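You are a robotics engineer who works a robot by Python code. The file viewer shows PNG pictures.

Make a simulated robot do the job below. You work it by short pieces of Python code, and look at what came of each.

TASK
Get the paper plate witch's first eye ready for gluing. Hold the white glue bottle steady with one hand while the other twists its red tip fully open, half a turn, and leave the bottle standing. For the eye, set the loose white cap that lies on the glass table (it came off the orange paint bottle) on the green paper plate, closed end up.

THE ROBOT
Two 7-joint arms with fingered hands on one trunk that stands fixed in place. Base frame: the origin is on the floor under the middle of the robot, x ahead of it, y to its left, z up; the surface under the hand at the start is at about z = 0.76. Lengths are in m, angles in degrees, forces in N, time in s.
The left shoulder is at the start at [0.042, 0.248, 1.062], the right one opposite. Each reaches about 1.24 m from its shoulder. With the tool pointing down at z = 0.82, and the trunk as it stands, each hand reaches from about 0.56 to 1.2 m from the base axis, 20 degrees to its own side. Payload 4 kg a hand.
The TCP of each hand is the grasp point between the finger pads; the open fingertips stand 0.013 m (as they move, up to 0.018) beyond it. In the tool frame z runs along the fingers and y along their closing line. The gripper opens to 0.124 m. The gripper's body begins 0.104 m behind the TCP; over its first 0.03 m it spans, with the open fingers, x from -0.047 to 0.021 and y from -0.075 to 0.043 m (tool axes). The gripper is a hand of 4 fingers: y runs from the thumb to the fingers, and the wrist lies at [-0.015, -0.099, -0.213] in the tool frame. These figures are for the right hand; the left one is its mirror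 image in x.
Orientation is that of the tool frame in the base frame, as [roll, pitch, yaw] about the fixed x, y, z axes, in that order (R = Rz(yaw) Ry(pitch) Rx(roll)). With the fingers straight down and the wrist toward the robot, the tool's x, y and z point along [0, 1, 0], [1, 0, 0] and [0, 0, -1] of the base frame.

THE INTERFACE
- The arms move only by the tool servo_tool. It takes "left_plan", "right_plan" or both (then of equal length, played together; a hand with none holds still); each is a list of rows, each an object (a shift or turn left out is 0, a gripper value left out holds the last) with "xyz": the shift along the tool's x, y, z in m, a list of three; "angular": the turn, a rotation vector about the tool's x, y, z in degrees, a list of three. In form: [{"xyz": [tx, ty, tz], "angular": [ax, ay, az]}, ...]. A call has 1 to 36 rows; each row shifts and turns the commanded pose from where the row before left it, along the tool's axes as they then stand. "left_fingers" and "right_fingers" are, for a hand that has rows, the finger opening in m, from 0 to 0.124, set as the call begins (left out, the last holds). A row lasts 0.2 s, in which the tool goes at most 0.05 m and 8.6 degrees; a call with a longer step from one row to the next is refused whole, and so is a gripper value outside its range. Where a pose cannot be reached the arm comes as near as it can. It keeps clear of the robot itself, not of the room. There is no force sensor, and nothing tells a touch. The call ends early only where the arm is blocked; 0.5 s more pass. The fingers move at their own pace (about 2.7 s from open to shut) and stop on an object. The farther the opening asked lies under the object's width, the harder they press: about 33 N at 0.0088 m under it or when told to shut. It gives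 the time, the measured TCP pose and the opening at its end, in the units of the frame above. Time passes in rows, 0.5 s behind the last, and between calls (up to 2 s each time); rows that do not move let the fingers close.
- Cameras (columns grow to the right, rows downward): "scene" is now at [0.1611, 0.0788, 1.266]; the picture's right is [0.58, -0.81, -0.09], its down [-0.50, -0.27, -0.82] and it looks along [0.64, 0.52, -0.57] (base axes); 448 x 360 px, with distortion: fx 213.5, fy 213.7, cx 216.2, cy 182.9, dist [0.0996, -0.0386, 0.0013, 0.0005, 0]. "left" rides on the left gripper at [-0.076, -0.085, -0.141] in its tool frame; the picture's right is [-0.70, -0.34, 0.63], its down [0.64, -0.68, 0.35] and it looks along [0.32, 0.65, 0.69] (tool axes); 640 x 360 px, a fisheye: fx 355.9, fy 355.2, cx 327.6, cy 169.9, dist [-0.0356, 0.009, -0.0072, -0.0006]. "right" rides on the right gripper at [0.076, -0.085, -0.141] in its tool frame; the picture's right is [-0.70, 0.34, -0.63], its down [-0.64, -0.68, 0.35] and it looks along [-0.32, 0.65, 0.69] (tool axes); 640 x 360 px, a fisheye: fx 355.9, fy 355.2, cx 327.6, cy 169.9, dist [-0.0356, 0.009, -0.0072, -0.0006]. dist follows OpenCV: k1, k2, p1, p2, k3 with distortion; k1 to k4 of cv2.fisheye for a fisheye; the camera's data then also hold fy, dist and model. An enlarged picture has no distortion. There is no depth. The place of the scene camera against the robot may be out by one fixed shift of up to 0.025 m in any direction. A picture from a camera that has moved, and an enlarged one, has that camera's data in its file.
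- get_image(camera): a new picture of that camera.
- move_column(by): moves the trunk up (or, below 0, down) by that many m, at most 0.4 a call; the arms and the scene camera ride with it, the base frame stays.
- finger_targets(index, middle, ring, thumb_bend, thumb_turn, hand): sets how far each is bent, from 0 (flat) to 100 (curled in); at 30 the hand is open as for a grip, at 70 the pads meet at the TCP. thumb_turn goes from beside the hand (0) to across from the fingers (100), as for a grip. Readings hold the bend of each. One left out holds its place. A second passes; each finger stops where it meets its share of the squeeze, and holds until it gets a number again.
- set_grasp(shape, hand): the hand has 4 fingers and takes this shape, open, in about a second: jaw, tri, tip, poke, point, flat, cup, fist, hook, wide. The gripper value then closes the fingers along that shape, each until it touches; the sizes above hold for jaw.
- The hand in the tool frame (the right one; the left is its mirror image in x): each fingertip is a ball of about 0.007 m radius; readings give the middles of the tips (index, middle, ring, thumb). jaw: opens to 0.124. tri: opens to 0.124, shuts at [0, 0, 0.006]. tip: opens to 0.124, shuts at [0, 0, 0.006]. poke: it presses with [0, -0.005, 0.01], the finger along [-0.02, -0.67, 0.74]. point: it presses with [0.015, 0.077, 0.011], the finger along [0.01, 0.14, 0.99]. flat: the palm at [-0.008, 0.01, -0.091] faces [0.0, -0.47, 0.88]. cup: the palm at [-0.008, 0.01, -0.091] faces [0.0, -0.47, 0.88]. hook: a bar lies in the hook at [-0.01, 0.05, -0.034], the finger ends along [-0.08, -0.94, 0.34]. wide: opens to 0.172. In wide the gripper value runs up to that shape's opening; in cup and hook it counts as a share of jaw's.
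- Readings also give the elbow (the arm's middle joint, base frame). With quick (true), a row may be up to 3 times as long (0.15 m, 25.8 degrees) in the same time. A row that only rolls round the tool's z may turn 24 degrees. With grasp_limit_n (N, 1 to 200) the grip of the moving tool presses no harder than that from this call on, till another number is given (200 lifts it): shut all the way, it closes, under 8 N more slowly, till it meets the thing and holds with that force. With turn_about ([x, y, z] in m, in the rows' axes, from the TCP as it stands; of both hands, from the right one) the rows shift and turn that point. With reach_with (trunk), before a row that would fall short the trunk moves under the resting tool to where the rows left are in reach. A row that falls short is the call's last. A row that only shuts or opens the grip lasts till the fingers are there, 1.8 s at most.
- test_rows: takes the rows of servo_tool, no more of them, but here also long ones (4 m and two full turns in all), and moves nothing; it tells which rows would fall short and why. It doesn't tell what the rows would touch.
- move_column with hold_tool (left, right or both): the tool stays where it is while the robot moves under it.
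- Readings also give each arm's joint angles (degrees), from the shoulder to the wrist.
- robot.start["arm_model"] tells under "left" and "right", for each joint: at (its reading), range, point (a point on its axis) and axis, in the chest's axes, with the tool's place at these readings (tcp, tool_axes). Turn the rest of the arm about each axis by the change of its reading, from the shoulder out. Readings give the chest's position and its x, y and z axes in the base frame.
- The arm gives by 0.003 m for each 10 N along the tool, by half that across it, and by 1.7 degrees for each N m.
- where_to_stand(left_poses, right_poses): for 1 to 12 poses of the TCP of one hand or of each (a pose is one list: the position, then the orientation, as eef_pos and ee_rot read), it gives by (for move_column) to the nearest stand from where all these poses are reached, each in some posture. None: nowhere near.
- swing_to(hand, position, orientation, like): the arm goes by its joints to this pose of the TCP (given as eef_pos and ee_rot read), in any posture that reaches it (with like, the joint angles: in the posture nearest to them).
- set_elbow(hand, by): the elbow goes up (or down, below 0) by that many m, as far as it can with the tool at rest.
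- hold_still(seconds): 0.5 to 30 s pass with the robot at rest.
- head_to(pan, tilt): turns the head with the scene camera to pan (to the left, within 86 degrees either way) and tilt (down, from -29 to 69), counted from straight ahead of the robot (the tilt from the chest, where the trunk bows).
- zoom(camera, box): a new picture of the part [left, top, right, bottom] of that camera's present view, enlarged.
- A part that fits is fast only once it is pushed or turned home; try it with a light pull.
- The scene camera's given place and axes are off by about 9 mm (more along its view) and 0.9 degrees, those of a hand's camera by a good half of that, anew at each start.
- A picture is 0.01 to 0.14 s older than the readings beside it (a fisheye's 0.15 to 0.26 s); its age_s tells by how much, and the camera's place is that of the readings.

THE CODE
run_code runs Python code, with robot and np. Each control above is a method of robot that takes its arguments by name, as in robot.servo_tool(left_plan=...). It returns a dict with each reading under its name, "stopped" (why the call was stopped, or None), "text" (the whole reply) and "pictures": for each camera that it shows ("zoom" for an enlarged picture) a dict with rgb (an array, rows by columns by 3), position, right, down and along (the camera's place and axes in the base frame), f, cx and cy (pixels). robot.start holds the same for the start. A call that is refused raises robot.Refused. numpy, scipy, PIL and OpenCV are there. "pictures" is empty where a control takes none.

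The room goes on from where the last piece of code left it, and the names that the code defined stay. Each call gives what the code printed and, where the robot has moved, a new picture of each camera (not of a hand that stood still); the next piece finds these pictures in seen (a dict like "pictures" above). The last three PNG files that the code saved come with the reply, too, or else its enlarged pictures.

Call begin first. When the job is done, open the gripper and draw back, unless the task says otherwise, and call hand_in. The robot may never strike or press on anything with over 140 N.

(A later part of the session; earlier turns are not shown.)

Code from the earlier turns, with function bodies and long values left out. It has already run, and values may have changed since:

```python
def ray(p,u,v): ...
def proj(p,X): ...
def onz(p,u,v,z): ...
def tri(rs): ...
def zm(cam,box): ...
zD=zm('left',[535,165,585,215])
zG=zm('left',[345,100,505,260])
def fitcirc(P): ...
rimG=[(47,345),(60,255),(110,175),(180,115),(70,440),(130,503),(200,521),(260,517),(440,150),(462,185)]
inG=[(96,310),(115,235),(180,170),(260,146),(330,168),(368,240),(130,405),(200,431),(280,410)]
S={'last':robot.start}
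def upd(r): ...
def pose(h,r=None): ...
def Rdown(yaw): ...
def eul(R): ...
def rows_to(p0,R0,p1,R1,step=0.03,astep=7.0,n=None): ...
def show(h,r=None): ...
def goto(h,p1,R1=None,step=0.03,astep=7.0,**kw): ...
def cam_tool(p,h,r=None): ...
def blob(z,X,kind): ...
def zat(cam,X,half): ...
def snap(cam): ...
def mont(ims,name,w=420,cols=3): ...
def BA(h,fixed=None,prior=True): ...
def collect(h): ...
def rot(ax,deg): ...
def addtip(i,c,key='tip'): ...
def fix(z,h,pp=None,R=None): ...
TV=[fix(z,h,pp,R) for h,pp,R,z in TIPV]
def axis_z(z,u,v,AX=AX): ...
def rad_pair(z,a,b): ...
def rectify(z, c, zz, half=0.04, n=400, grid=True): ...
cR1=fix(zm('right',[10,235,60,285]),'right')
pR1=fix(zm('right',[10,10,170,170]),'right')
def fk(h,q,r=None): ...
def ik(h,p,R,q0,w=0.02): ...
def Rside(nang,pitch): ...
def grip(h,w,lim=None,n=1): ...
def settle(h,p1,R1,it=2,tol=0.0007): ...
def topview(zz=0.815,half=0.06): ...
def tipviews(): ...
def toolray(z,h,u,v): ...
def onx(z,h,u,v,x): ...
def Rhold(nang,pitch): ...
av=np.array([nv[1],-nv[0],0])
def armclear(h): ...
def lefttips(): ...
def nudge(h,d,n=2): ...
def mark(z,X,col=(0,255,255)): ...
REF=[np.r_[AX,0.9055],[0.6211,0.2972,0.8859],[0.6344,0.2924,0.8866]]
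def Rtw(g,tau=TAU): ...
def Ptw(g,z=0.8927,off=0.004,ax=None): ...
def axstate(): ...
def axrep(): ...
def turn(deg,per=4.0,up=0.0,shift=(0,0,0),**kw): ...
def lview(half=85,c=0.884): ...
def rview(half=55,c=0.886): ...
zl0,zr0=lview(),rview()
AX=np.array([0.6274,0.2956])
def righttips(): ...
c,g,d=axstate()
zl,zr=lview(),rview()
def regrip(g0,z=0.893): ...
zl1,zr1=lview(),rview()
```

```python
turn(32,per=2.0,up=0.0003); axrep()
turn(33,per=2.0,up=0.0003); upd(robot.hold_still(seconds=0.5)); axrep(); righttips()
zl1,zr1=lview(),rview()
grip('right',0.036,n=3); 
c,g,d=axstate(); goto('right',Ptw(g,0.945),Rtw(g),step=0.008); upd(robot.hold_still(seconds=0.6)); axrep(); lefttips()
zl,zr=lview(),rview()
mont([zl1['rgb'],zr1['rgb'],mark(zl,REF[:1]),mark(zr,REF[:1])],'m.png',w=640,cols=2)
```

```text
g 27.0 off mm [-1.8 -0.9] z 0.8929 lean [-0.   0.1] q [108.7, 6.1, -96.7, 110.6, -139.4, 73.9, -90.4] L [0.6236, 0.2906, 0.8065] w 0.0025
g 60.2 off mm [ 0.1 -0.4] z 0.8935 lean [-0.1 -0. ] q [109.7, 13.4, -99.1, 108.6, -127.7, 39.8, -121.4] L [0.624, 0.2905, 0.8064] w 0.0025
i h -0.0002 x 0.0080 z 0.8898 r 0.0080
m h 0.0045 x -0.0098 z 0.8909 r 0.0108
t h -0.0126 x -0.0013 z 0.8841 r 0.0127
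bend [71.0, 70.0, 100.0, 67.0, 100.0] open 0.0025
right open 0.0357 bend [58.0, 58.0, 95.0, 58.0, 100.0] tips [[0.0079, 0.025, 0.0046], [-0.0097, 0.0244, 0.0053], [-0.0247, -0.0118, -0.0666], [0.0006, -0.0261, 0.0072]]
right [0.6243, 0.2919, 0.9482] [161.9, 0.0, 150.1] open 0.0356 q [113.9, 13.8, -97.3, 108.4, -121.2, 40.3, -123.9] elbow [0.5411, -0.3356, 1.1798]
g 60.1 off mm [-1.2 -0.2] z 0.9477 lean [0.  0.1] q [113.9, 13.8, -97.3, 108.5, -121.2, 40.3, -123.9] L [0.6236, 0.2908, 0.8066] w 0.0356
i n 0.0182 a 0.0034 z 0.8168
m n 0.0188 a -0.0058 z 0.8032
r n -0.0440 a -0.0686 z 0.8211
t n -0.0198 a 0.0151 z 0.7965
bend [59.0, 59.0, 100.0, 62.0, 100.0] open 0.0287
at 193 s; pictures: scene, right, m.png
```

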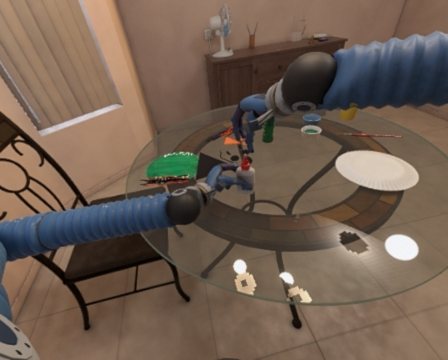

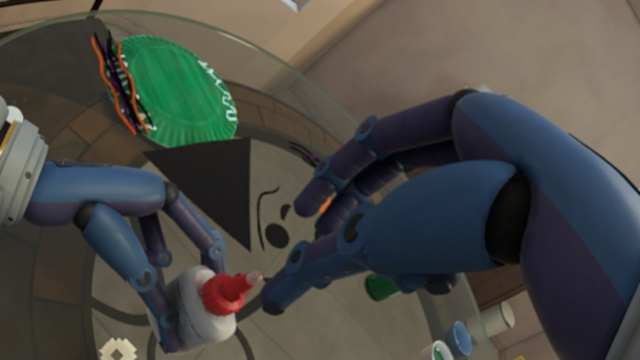

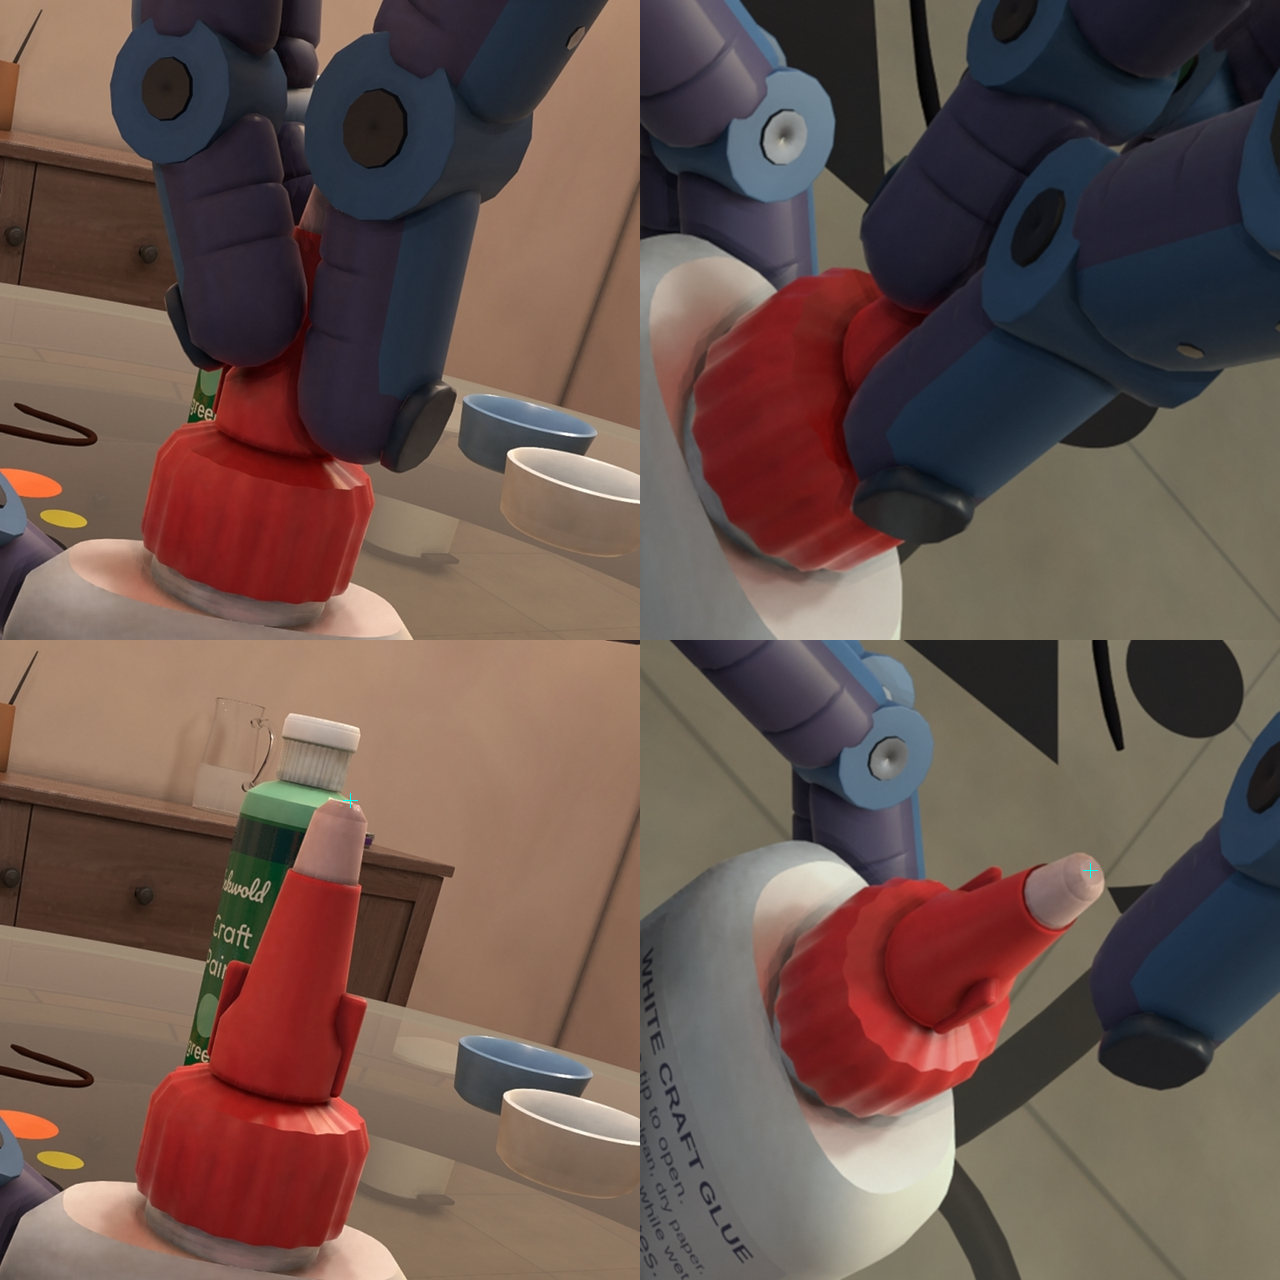

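```python
def ribang(z,u,v,zz=0.8863):
    X=onz(z,u,v,zz); return X
a=onz(zr,348,345,0.8863); b=onz(zr,352,232,0.8863); print('rib line',np.degrees(np.arctan2(*(a-b)[1::-1]))%360,np.linalg.norm(a-b))
regrip(0)
grip('right',0.0,lim=7,n=8); grip('right',0.0,lim=12,n=3); axrep(); righttips()
turn(30,per=2.0); axrep()
turn(30,per=2.0); upd(robot.hold_still(seconds=0.5)); axrep(); righttips()
zl1,zr1=lview(),rview()
grip('right',0.036,n=3); 
c,g,d=axstate(); goto('right',Ptw(g,0.945),Rtw(g),step=0.008); upd(robot.hold_still(seconds=0.6)); axrep(); lefttips()
zl,zr=lview(),rview()
mont([zl1['rgb'],zr1['rgb'],mark(zl,REF[:1]),mark(zr,REF[:1])],'m.png',w=640,cols=2)
```

```text
rib line 262.1542833415751 0.01447496941035866
right [0.6235, 0.2973, 0.9156] [162.0, 0.2, 89.8] open 0.0355 q [107.9, -2.4, -94.9, 104.0, -135.1, 98.4, -74.8] elbow [0.5521, -0.1894, 1.1517]
right [0.6246, 0.2982, 0.8929] [161.9, 0.1, 89.9] open 0.0355 q [106.9, -2.5, -96.6, 104.2, -136.4, 97.8, -73.6] elbow [0.553, -0.1883, 1.1388]
g -0.1 off mm [0.6 0.3] z 0.8914 lean [-0.  -0.2] q [106.8, -2.5, -96.6, 104.3, -136.5, 97.8, -73.5] L [0.6236, 0.2908, 0.8064] w 0.0355
g -0.2 off mm [0.2 0.8] z 0.8931 lean [-0.1  0.3] q [106.8, -2.3, -96.5, 104.4, -136.5, 97.7, -73.3] L [0.6235, 0.2908, 0.8065] w 0.0355
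right open 0.0056 bend [69.0, 68.0, 100.0, 68.0, 100.0] tips [[0.0081, 0.008, 0.0052], [-0.0079, 0.01, 0.003], [-0.0234, -0.0061, -0.0786], [0.0, -0.0106, 0.0073]]
right open 0.0045 bend [70.0, 68.0, 100.0, 68.0, 100.0] tips [[0.0082, 0.007, 0.0042], [-0.0091, 0.01, 0.0048], [-0.0234, -0.0061, -0.0786], [-0.0002, -0.01, 0.007]]
g -0.1 off mm [-0.   0.7] z 0.8934 lean [-0.1  0.2] q [106.8, -2.3, -96.5, 104.4, -136.4, 97.7, -73.4] L [0.6239, 0.2907, 0.8062] w 0.0045
i h 0.0040 x 0.0089 z 0.8916 r 0.0097
m h 0.0070 x -0.0084 z 0.8919 r 0.0109
t h -0.0114 x 0.0005 z 0.8837 r 0.0114
bend [70.0, 68.0, 100.0, 68.0, 100.0] open 0.0045
g 29.6 off mm [0.3 0.7] z 0.8946 lean [0.3 0.1] q [107.2, 6.9, -97.6, 110.5, -140.7, 70.7, -91.9] L [0.6238, 0.2906, 0.8063] w 0.0015
g 59.8 off mm [0.  0.5] z 0.8934 lean [-0.1  0.4] q [108.7, 13.2, -100.1, 108.5, -129.6, 39.1, -119.5] L [0.6238, 0.2908, 0.8063] w 0.002
i h 0.0026 x 0.0085 z 0.8909 r 0.0089
m h 0.0065 x -0.0088 z 0.8910 r 0.0109
t h -0.0112 x -0.0015 z 0.8854 r 0.0113
bend [70.0, 69.0, 100.0, 69.0, 100.0] open 0.002
right open 0.0386 bend [58.0, 58.0, 95.0, 57.0, 100.0] tips [[0.0093, 0.0252, 0.0053], [-0.009, 0.0253, 0.0048], [-0.023, -0.01, -0.0668], [-0.0012, -0.0272, 0.0067]]
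right [0.6265, 0.2915, 0.9452] [161.9, 0.2, 149.7] open 0.0386 q [113.1, 13.6, -98.7, 108.3, -123.0, 39.5, -122.3] elbow [0.539, -0.335, 1.1939]
g 59.7 off mm [ 1.3 -0.1] z 0.9454 lean [ 0.2 -0. ] q [113.1, 13.5, -98.7, 108.3, -123.0, 39.5, -122.4] L [0.6237, 0.2907, 0.8064] w 0.0386
i n 0.0187 a 0.0037 z 0.8176
m n 0.0185 a -0.0062 z 0.8036
r n -0.0439 a -0.0684 z 0.8211
t n -0.0206 a 0.0154 z 0.7982
bend [59.0, 59.0, 100.0, 62.0, 100.0] open 0.0283
at 217 s; pictures: scene, m.png
```

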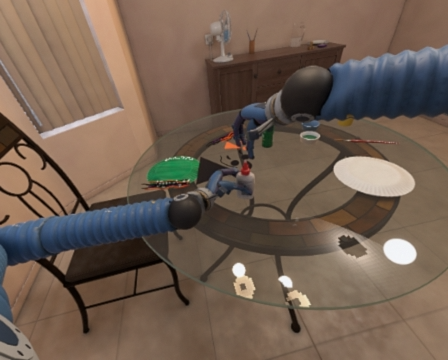

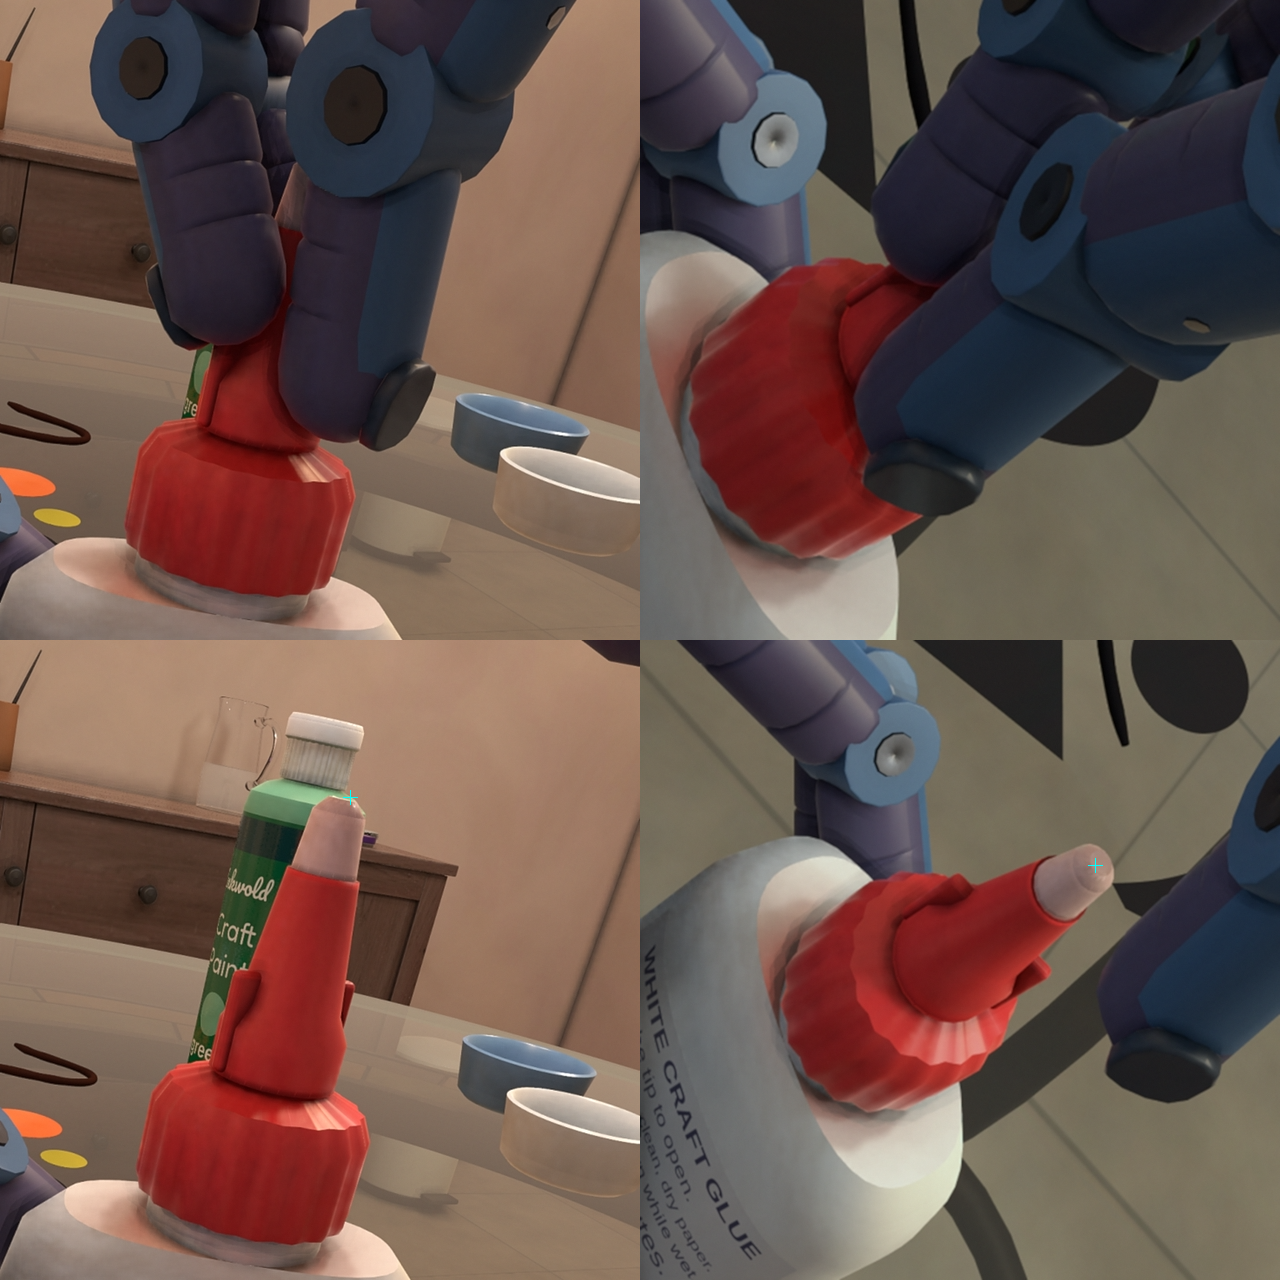

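```python
a=onz(zr,399,326,0.8863); b=onz(zr,318,242,0.8863); ang=np.degrees(np.arctan2(*(a-b)[1::-1]))%360; print('rib line',ang,np.linalg.norm(a-b))
# start value, from the early views
for i,(pa,pb) in {4:((243,218),(263,110)),5:((202,275),(137,182)),7:((278,256),(389,251)),3:((377,331),(457,391))}.items():
    a=onz(TV[i],*pa,0.8863); b=onz(TV[i],*pb,0.8863); print(i,np.degrees(np.arctan2(*(a-b)[1::-1]))%360,np.linalg.norm(a-b))
```

```text
rib line 317.5403319589833 0.014562012801105797
4 158.75242092559728 0.014177070130625092
5 160.47159019560405 0.014025441691142237
7 160.01254775420992 0.014933428249189721
3 159.27930238673065 0.01621026719177814
at 217 s; pictures: none, as the robot has not moved
```

```python
regrip(27)
grip('right',0.0,lim=7,n=8); grip('right',0.0,lim=10,n=3); axrep(); righttips()
ims=[lview()['rgb']]
for dg in (14,8,6):
    turn(dg,per=1.5); upd(robot.hold_still(seconds=0.5)); axrep(); ims.append(lview()['rgb'])
mont([i[240:640,60:460] for i in ims],'m.png',w=600,cols=2)
```

```text
right [0.6223, 0.2933, 0.9129] [162.2, 0.0, 117.3] open 0.0386 q [111.1, 6.0, -98.7, 110.3, -137.3, 71.7, -89.0] elbow [0.5516, -0.2664, 1.1746]
right [0.6264, 0.2937, 0.8922] [161.9, 0.1, 116.8] open 0.0386 q [109.8, 5.6, -99.9, 110.1, -139.4, 71.7, -87.8] elbow [0.5507, -0.2644, 1.1668]
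g 26.8 off mm [2.5 0. ] z 0.8926 lean [ 0.1 -0. ] q [109.8, 5.6, -99.9, 110.1, -139.4, 71.7, -87.8] L [0.6236, 0.2907, 0.8063] w 0.0386
g 26.8 off mm [ 0.4 -0.9] z 0.8928 lean [ 0.1 -0. ] q [109.8, 5.6, -99.9, 110.2, -139.4, 71.7, -87.8] L [0.6236, 0.2907, 0.8063] w 0.0386
right open 0.0061 bend [70.0, 70.0, 100.0, 66.0, 100.0] tips [[0.0091, 0.0069, 0.0044], [-0.0095, 0.0055, 0.0047], [-0.0239, -0.0058, -0.0796], [-0.0009, -0.0142, 0.0072]]
right open 0.0038 bend [70.0, 70.0, 100.0, 67.0, 100.0] tips [[0.0097, 0.0062, 0.0053], [-0.0095, 0.0055, 0.0047], [-0.0239, -0.0058, -0.0796], [-0.0007, -0.0132, 0.0078]]
g 26.8 off mm [ 0.2 -1.1] z 0.8931 lean [ 0. -0.] q [109.9, 5.6, -99.8, 110.2, -139.3, 71.8, -87.9] L [0.6237, 0.2907, 0.8063] w 0.0038
i h 0.0032 x 0.0086 z 0.8900 r 0.0092
m h 0.0023 x -0.0106 z 0.8903 r 0.0108
t h -0.0145 x -0.0018 z 0.8816 r 0.0146
bend [70.0, 70.0, 100.0, 67.0, 100.0] open 0.0038
g 40.5 off mm [0.7 0.2] z 0.8949 lean [ 0.3 -0.4] q [109.9, 9.3, -100.3, 110.7, -138.6, 58.2, -98.4] L [0.6237, 0.2908, 0.8065] w 0.0012
g 48.6 off mm [ 1.9 -0.8] z 0.8956 lean [ 0.1 -0.2] q [110.0, 11.1, -100.9, 110.1, -136.3, 49.5, -105.5] L [0.6235, 0.2909, 0.8064] w 0.0002
g 54.8 off mm [ 1.2 -0.6] z 0.8957 lean [ 0.4 -0.4] q [110.7, 12.0, -101.8, 109.4, -133.5, 43.0, -111.5] L [0.6234, 0.2908, 0.8064] w 0.0003
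at 235 s; pictures: scene, right, m.png
```

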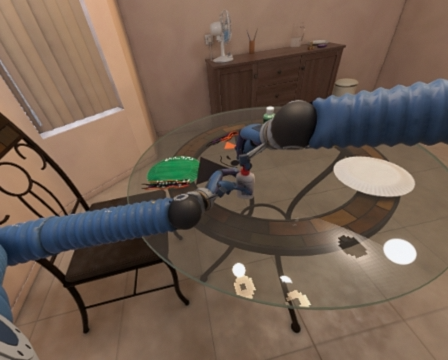

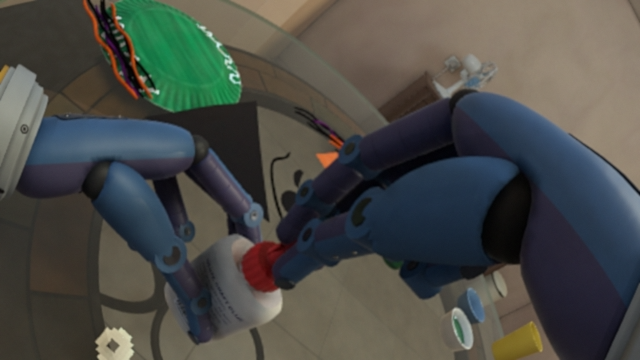

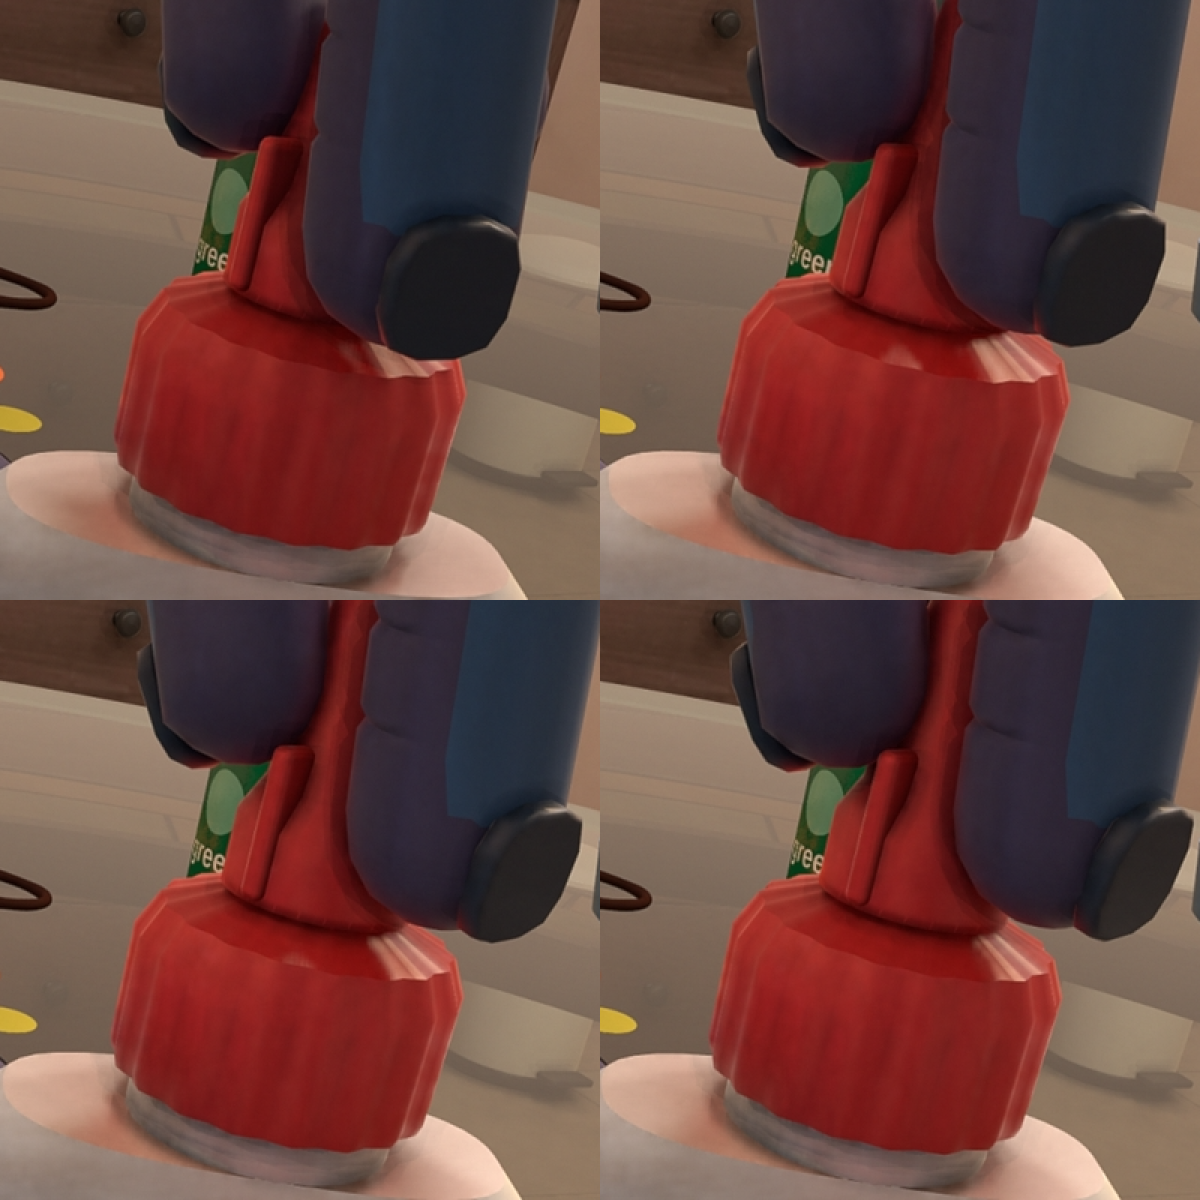

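```python
ims=[zl0['rgb'],ims[-1]]
for dg in (4,4):
    turn(dg,per=1.0); upd(robot.hold_still(seconds=0.5)); axrep(); ims.append(lview()['rgb'])
lefttips()
mont([i[240:640,60:460] for i in ims],'m.png',w=600,cols=2)
```

```text
g 58.5 off mm [0.3 0.3] z 0.8939 lean [ 0.3 -0.2] q [111.3, 12.4, -103.2, 108.6, -131.3, 38.3, -115.0] L [0.6237, 0.2907, 0.8064] w 0.0006
g 62.6 off mm [-0.4  0.3] z 0.8939 lean [ 0.3 -0.3] q [112.3, 12.7, -104.5, 107.8, -127.9, 33.4, -119.8] L [0.6236, 0.2907, 0.8064] w 0.0004
i n 0.0185 a 0.0043 z 0.8175
m n 0.0184 a -0.0065 z 0.8030
r n -0.0442 a -0.0684 z 0.8209
t n -0.0190 a 0.0163 z 0.7972
bend [59.0, 59.0, 100.0, 61.0, 100.0] open 0.0287
at 238 s; pictures: scene, right, m.png
```

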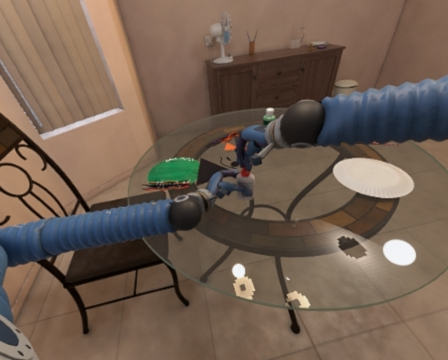

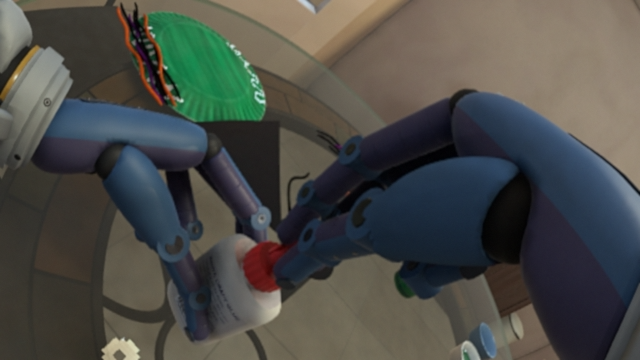

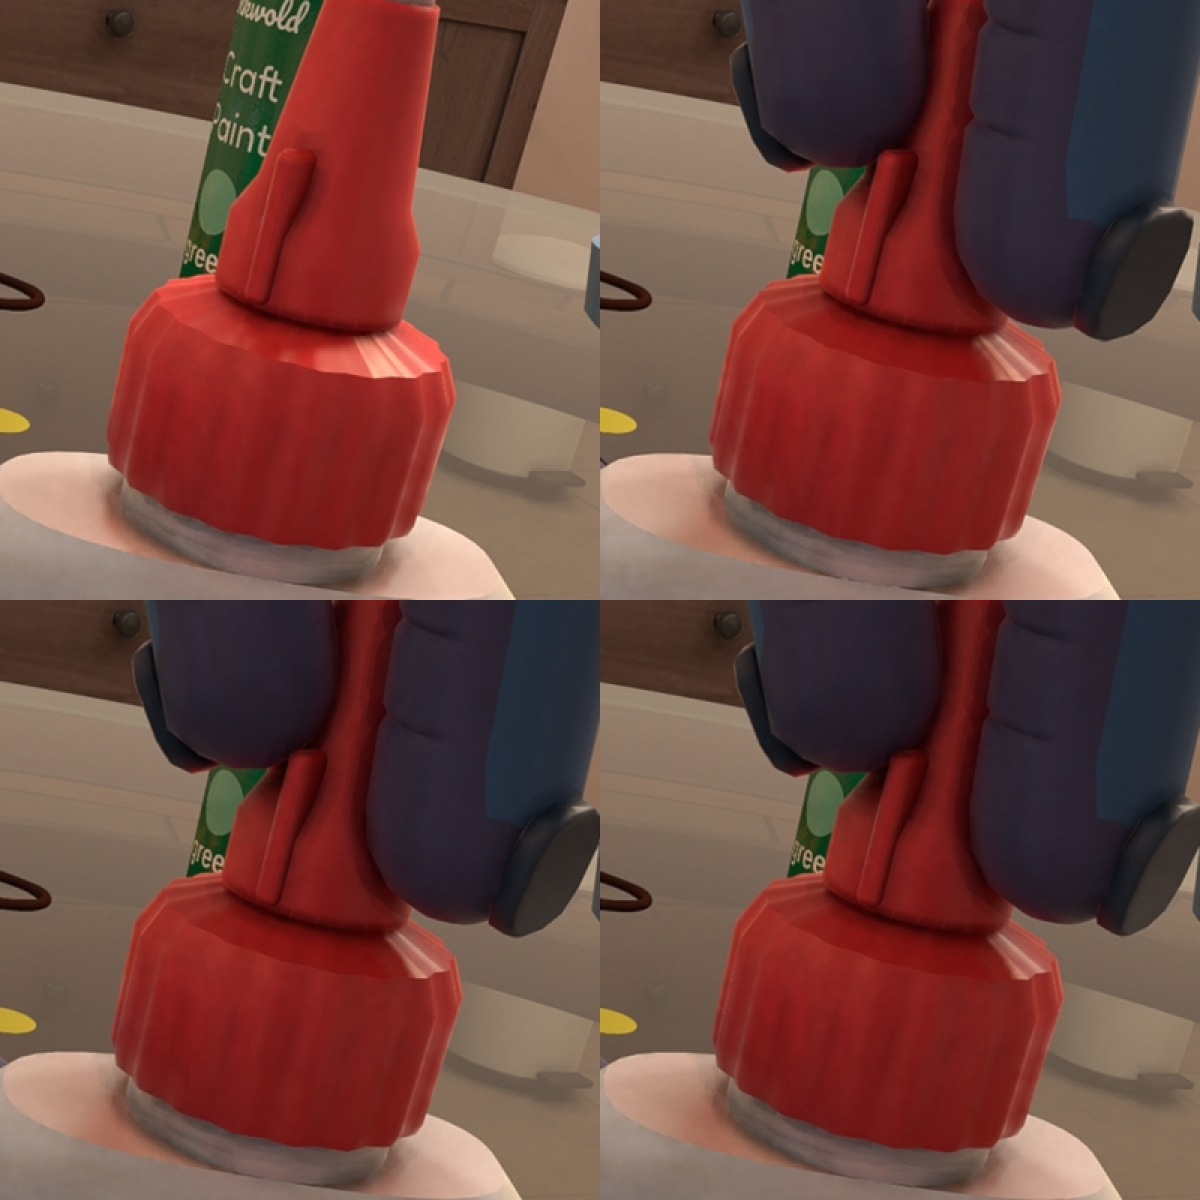

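```python
grip('right',0.038,n=3)
c,g,d=axstate(); goto('right',Ptw(g,0.95),Rtw(g),step=0.008); upd(robot.hold_still(seconds=0.6))
zl=lview()
goto('right',[0.66,0.30,1.03],Rdown(120),step=0.015,astep=3); upd(robot.hold_still(seconds=0.7)); show('left')
zr=rview(45)
a,z=topview(0.851,0.04)
mont([zl0['rgb'],zl['rgb'],mark(zr,REF),a],'m.png',w=640,cols=2)
```

```text
right open 0.0392 bend [57.0, 57.0, 95.0, 57.0, 100.0] tips [[0.0095, 0.0259, 0.0052], [-0.009, 0.0271, 0.0048], [-0.0236, -0.0104, -0.067], [0.0001, -0.0281, 0.0073]]
right [0.6253, 0.2916, 0.9501] [161.9, 0.3, 152.7] open 0.0387 q [118.5, 13.1, -103.0, 107.7, -118.9, 33.1, -123.6] elbow [0.5274, -0.3325, 1.2285]
right [0.6597, 0.2992, 1.0322] [-179.5, -0.1, 120.1] open 0.0387 q [129.5, 2.6, -102.4, 92.5, -93.0, 60.0, -114.3] elbow [0.4943, -0.2364, 1.3208]
left [0.6235, 0.2908, 0.8065] [149.7, 57.0, 106.1] open 0.0295 q [14.0, 66.4, -25.6, 139.1, -10.6, -53.7, 132.6] elbow [0.0952, 0.7151, 0.8472]
at 247 s; pictures: scene, right, m.png
```

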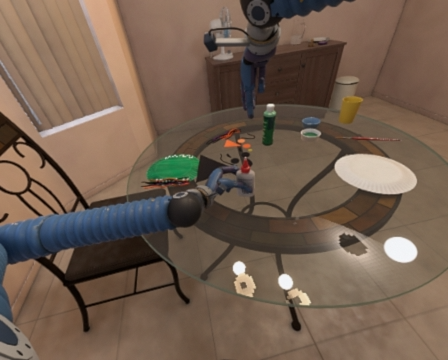

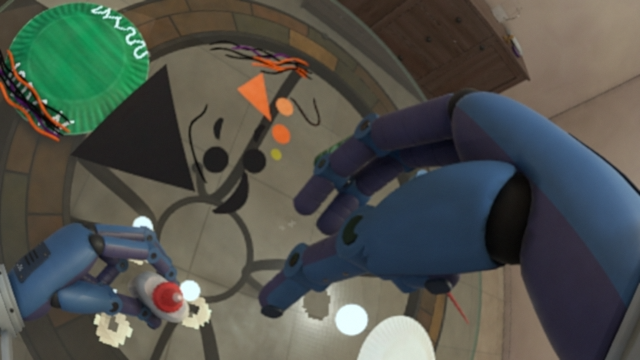

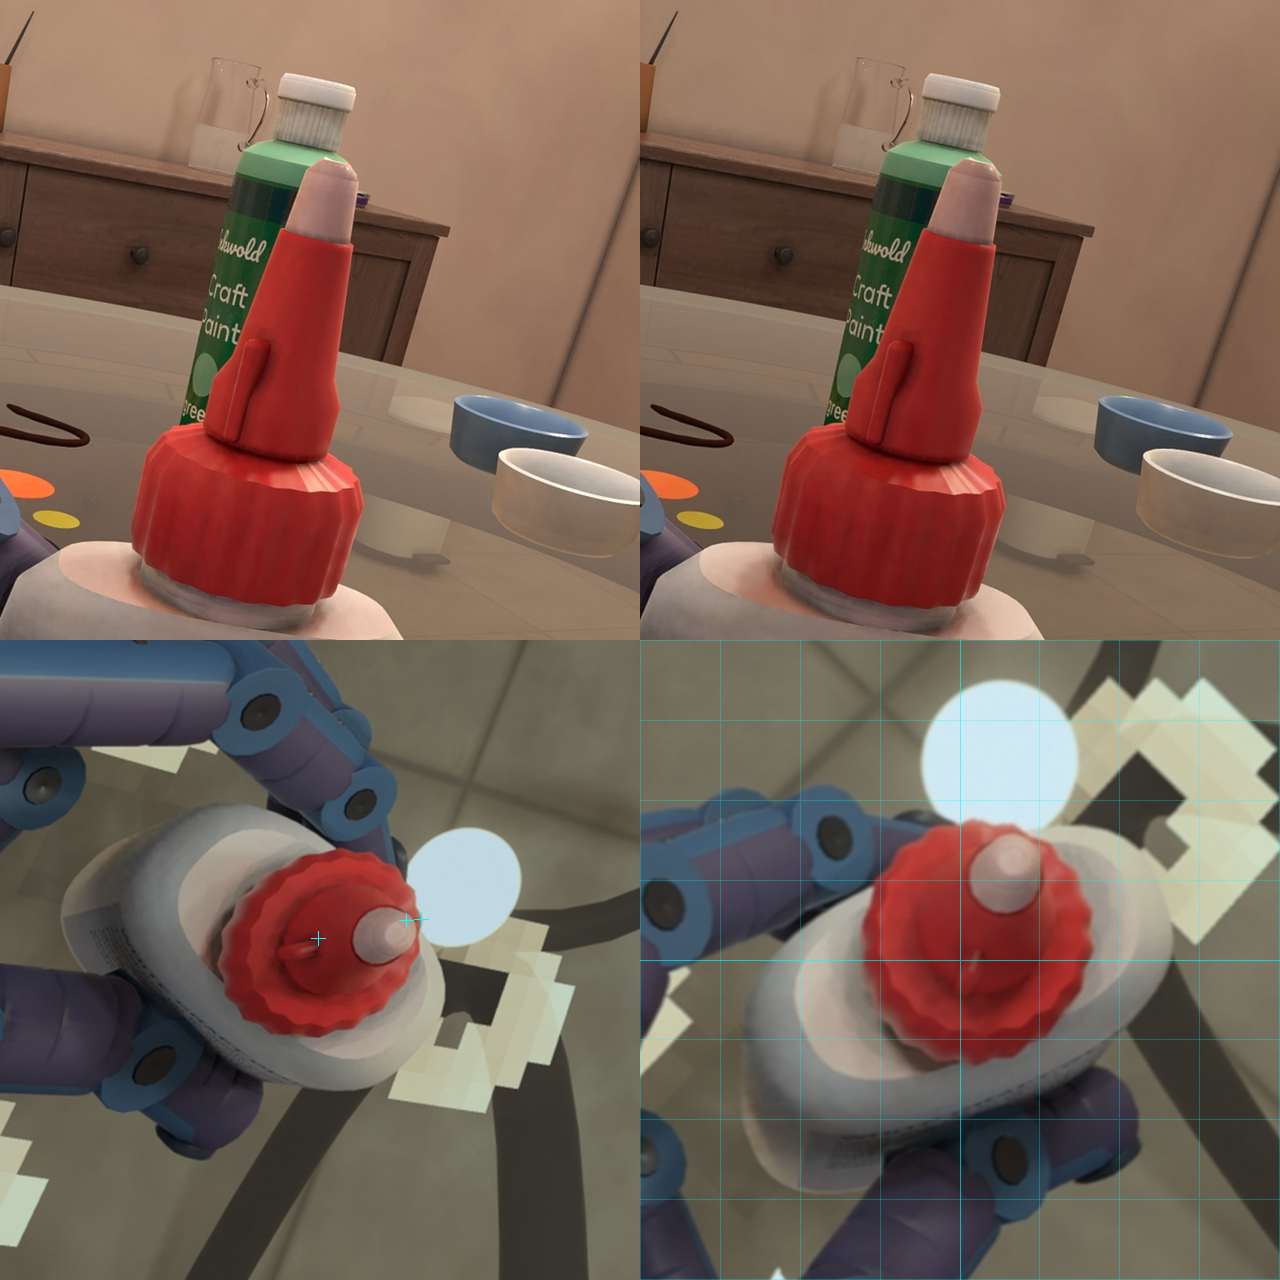

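```python
grip('left',0.04,lim=5,n=3); grip('left',0.074,n=3); upd(robot.hold_still(seconds=0.7)); lefttips()
a,z=topview()
p0,R0=pose('left')
goto('left',p0-0.03*av+[0,0,0.015],R0,step=0.006); armclear('left')
goto('left',p0-0.06*av+[0,0,0.05],R0,step=0.01); armclear('left')
upd(robot.hold_still(seconds=0.5))
a2,z=topview()
mont([a,a2],'m.png',w=600,cols=2)
```

```text
left open 0.041 bend [56.0, 57.0, 96.0, 56.0, 100.0] tips [[-0.0086, 0.0285, 0.0051], [0.0089, 0.028, 0.0044], [0.0236, -0.0096, -0.0711], [0.0013, -0.0285, 0.0069]]
left open 0.0742 bend [46.0, 46.0, 95.0, 46.0, 99.0] tips [[-0.0088, 0.0427, 0.0054], [0.0092, 0.0442, 0.0047], [0.0233, -0.01, -0.0674], [0.0005, -0.0452, 0.0049]]
i n 0.0350 a -0.0028 z 0.8232
m n 0.0369 a -0.0137 z 0.8088
r n -0.0429 a -0.0576 z 0.8160
t n -0.0436 a 0.0223 z 0.7915
bend [46.0, 46.0, 95.0, 46.0, 99.0] open 0.0742
left [0.6136, 0.3162, 0.8219] [149.7, 57.0, 106.1] open 0.0742 q [9.1, 72.5, -20.4, 140.2, -9.9, -51.4, 137.4] elbow [0.0753, 0.7379, 0.8928]
left forearm axis to table 0.122 wrist [0.3948 0.3785 0.8823] elbow [0.0753 0.7379 0.8928]
left [0.6013, 0.3468, 0.8573] [149.7, 57.0, 106.1] open 0.0742 q [0.6, 84.8, -12.1, 142.0, -10.5, -49.7, 149.4] elbow [0.0688, 0.7662, 1.0032]
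left forearm axis to table 0.158 wrist [0.3825 0.4091 0.9177] elbow [0.0688 0.7662 1.0032]
at 254 s; pictures: scene, left, m.png
```

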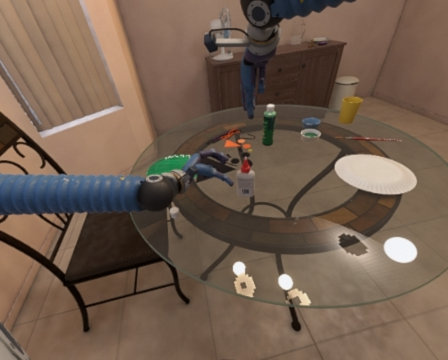

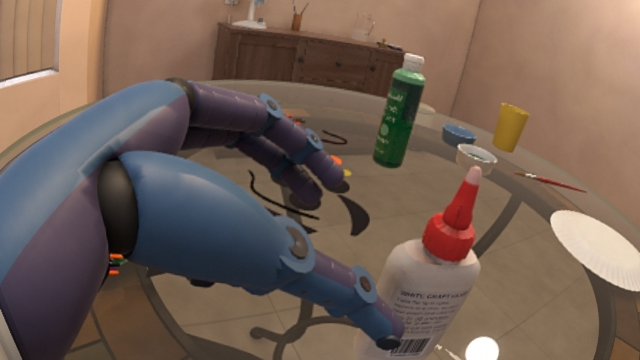

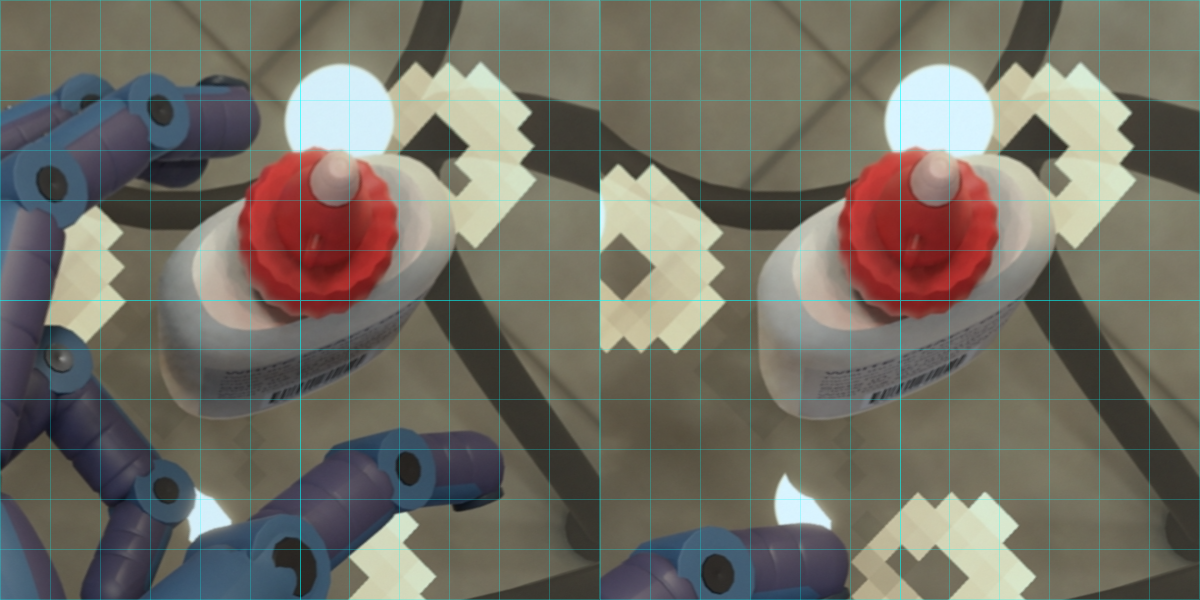

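```python
goto('left',pose('left')[0]+[-0.01,0.04,0.09],step=0.02)
pl0,Rl0=pose('left',robot.start)
zDf=fix(zD,'left',pl0,Rl0); zGf=fix(zG,'left',pl0,Rl0)
CAP,e=tri([ray(zDf,260,270),ray(cR1,322,291)]); print('cap top',CAP,e)
for nm,a_,b_ in (('orange end',(358,567),(119,434)),('orange end2',(486,199),(441,547)),('black end',(271,578),(120,370)),('hat corner',(515,148),(479,568))):
    print(nm,tri([ray(zGf,*a_),ray(pR1,*b_)]))
rimR=[(184,355),(205,285),(280,230),(380,208),(480,225),(560,280),(603,360),(510,513)]
inR=[(260,350),(280,295),(340,258),(400,252),(470,280),(520,330),(535,390),(500,450),(420,472),(300,420)]
for zz in (0.76,0.765,0.77,0.775,0.78):
    print(zz,'rim',fitcirc([onz(zGf,u,v,zz) for u,v in rimG])[:2],fitcirc([onz(pR1,u,v,zz) for u,v in rimR])[:2])
    print(zz,'in ',fitcirc([onz(zGf,u,v,zz) for u,v in inG])[:2],fitcirc([onz(pR1,u,v,zz) for u,v in inR])[:2])
p0,R0=pose('left')
for g in (-20,-40,-60):
    way=[(np.r_[CAP[:2],0.95],Rtw(g,7)),(np.r_[CAP[:2],0.785],Rtw(g,7)),(np.r_[CAP[:2],0.88],Rtw(g,7)),(np.array([0.64,0.58,0.88]),Rtw(g,7)),(np.array([0.64,0.58,0.795]),Rtw(g,7))]
    rows=[];pa,Ra=p0,R0;q=np.array(S['last']['left_joint angles'])
    for p,R in way:
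        rows+=rows_to(pa,Ra,p,R,n=1);pa,Ra=p,R
        q,e=ik('left',p,R,q); print('  ',np.round(q),round(e,1),fk('left',q)[2][3])
    print(g,robot.test_rows(left_plan=rows)['text'].split('\n')[0])
```

```text
left [0.5919, 0.3872, 0.9478] [149.9, 57.0, 106.1] open 0.0742 q [22.3, 105.4, -29.3, 143.4, -7.5, -44.0, 166.8] elbow [0.0448, 0.7534, 1.1874]
cap top [0.4465 0.4471 0.7799] [np.float64(0.00011447381443092475), np.float64(0.00011447381443122747)]
orange end (array([0.4938, 0.6387, 0.7598]), [np.float64(0.0002579580480394787), np.float64(0.0002579580480395311)])
orange end2 (array([0.5899, 0.5048, 0.7595]), [np.float64(0.0001495921616416733), np.float64(0.00014959216164186462)])
black end (array([0.5112, 0.6724, 0.7601]), [np.float64(0.0006499525694769438), np.float64(0.0006499525694767774)])
hat corner (array([0.6004, 0.4824, 0.7594]), [np.float64(8.565134561793986e-05), np.float64(8.565134561803671e-05)])
0.76 rim (array([0.6341, 0.6145]), np.float64(0.11048254871054991)) (array([0.6343, 0.6148]), np.float64(0.10981413993655581))
0.76 in  (array([0.6425, 0.6177]), np.float64(0.0727245882374431)) (array([0.6331, 0.62  ]), np.float64(0.07236921852389397))
0.765 rim (array([0.6308, 0.6136]), np.float64(0.10937928258595828)) (array([0.6349, 0.6121]), np.float64(0.10863923842320015))
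0.765 in  (array([0.6391, 0.6167]), np.float64(0.07199836879769764)) (array([0.6337, 0.6172]), np.float64(0.07159494023502275))
0.77 rim (array([0.6275, 0.6126]), np.float64(0.10827601646137575)) (array([0.6355, 0.6094]), np.float64(0.10746433690984535))
0.77 in  (array([0.6357, 0.6158]), np.float64(0.0712721493579462)) (array([0.6343, 0.6144]), np.float64(0.07082066194614843))
0.775 rim (array([0.6243, 0.6116]), np.float64(0.10717275033679195)) (array([0.6361, 0.6067]), np.float64(0.106289435396488))
0.775 in  (array([0.6323, 0.6148]), np.float64(0.07054592991819804)) (array([0.6349, 0.6117]), np.float64(0.07004638365727171))
0.78 rim (array([0.621 , 0.6107]), np.float64(0.1060694842122061)) (array([0.6367, 0.604 ]), np.float64(0.10511453388313145))
0.78 in  (array([0.629 , 0.6138]), np.float64(0.06981971047844251)) (array([0.6355, 0.6089]), np.float64(0.06927210536840694))
   [ 22. 142. -32. 142. -28.   4. 147.] 0.0 [-0.0253  0.5807  1.4596]
   [  1. 132. -33. 142. -31. -17. 138.] 0.0 [0.1156 0.6494 1.3876]
   [ 14. 139. -34. 143. -28.  -6. 142.] 0.0 [0.0339 0.6082 1.4405]
   [ -2. 126. -16. 111. -26.  12. 139.] 0.0 [0.1316 0.6741 1.3497]
   [-11. 122. -14. 111. -29.   6. 137.] 0.0 [0.1625 0.6952 1.3019]
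-20 every row is in reach
   [ 31. 130. -33. 136. -31.  23. 133.] 0.0 [-0.0497  0.6611  1.3688]
   [ 13. 121. -37. 137. -39.   5. 126.] 0.0 [0.0491 0.7074 1.3101]
   [ 24. 126. -36. 137. -33.  15. 129.] 0.0 [-0.0099  0.6793  1.3524]
   [ -2. 115.  -9. 105. -29.  31. 122.] 0.0 [0.1153 0.7206 1.2706]
   [-11. 111.  -6. 105. -31.  26. 119.] 0.0 [0.1362 0.7346 1.2244]
-40 every row is in reach
   [ 33. 121. -31. 131. -29.  40. 117.] 0.0 [-0.0354  0.7033  1.3064]
   [ 22. 112. -39. 131. -39.  27. 112.] 0.0 [0.0279 0.7396 1.2371]
   [ 29. 118. -36. 132. -33.  34. 115.] 0.0 [-0.0103  0.7187  1.2822]
   [-10. 114.  -1.  98. -21.  48. 101.] 0.0 [0.1423 0.7232 1.2522]
   [-20. 111.   3.  98. -21.  43.  96.] 0.0 [0.1636 0.732  1.2132]
-60 every row is in reach
at 255 s; pictures: scene, left
```

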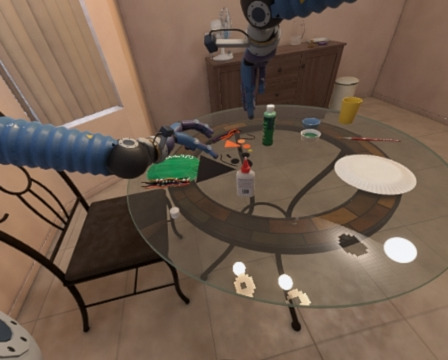

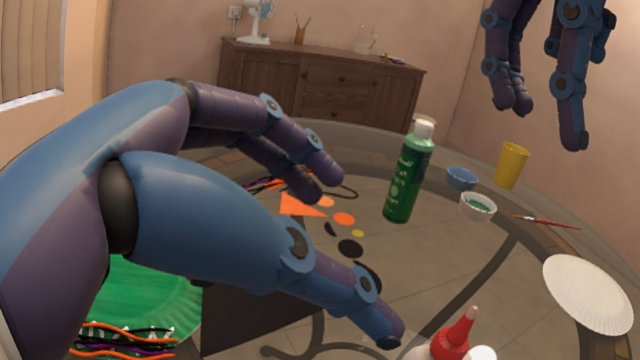

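```python
r=upd(robot.set_elbow(hand='left',by=-0.25)); show('left')
goto('left',[0.57,0.50,0.99],Rside(10,55),step=0.02,astep=4)
G=-40; TC_=7
p0,R0=pose('left')
way=[(np.r_[CAP[:2],0.95],Rtw(G,TC_)),(np.r_[CAP[:2],0.78],Rtw(G,TC_)),(np.r_[CAP[:2],0.85],Rtw(G,TC_)),(np.array([0.64,0.58,0.85]),Rtw(G,TC_)),(np.array([0.64,0.58,0.79]),Rtw(G,TC_))]
rows=[];pa,Ra=p0,R0
for p,R in way: rows+=rows_to(pa,Ra,p,R,n=1);pa,Ra=p,R
tt=robot.test_rows(left_plan=rows)['text']; print(tt)
if tt.startswith('every'):
    goto('left',np.r_[CAP[:2],0.95],Rtw(G,TC_),step=0.02,astep=4); armclear('left')
```

```text
left [0.5916, 0.3876, 0.948] [149.7, 57.0, 106.1] open 0.0743 q [147.1, 101.6, -142.1, 143.4, 13.0, -45.4, 130.2] elbow [0.01, 0.7625, 0.9825]
left [0.5718, 0.5001, 0.9886] [179.8, 35.3, 100.1] open 0.0743 q [131.1, 98.8, -106.2, 121.9, 96.6, -56.3, 46.1] elbow [0.0117, 0.7703, 1.0284]
every row is in reach
left fingertips at the last pose, as now bent (base frame): [[0.666, 0.546, 0.79], [0.678, 0.56, 0.79], [0.639, 0.61, 0.855], [0.604, 0.61, 0.779]]
left [0.4456, 0.4478, 0.9487] [172.8, 0.0, 50.0] open 0.0743 q [134.0, 105.5, -105.8, 137.2, 101.7, -65.1, -6.1] elbow [-0.0403, 0.7599, 0.9938]
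left forearm axis to table 0.364 wrist [0.3596 0.5396 1.1476] elbow [-0.0403  0.7599  0.9938]
at 267 s; pictures: scene, left
```

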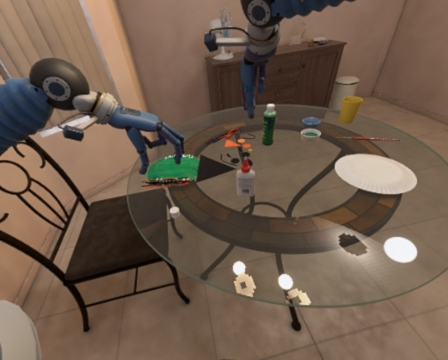

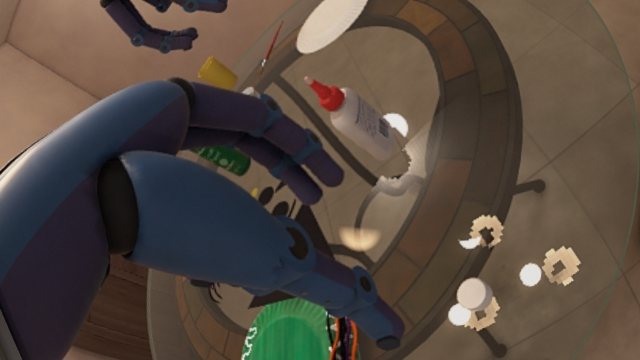

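```python
upd(robot.hold_still(seconds=0.5)); snap('left'); c1=fix(zat('left',CAP-[0,0,0.008],35),'left')
grip('left',0.055,n=2)
goto('left',np.r_[CAP[:2],0.85],Rtw(G,TC_),step=0.015); upd(robot.hold_still(seconds=0.7)); show('left'); armclear('left')
snap('left'); c2=fix(zat('left',CAP-[0,0,0.008],50),'left')
mont([rectify(c,CAP,0.780,half=0.025,n=500) for c in (zDf,cR1,c1,c2)]+[c1['rgb'],c2['rgb']],'m.png',w=500,cols=3)
```

```text
left open 0.0534 bend [53.0, 52.0, 95.0, 53.0, 100.0] tips [[-0.0092, 0.0341, 0.0045], [0.0086, 0.0335, 0.0052], [0.0224, -0.0111, -0.0668], [-0.0003, -0.0344, 0.0058]]
left [0.4438, 0.4459, 0.8509] [173.3, 0.1, 50.1] open 0.0558 q [129.3, 108.5, -116.1, 138.5, 92.7, -56.0, -9.7] elbow [-0.0678, 0.754, 0.985]
left [0.4438, 0.446, 0.8512] [173.3, 0.1, 50.1] open 0.0558 q [129.3, 108.5, -116.1, 138.5, 92.7, -56.0, -9.7] elbow [-0.0655, 0.752, 0.9821]
left forearm axis to table 0.286 wrist [0.3592 0.5368 1.0512] elbow [-0.0655  0.752   0.9821]
at 272 s; pictures: scene, left, m.png
```

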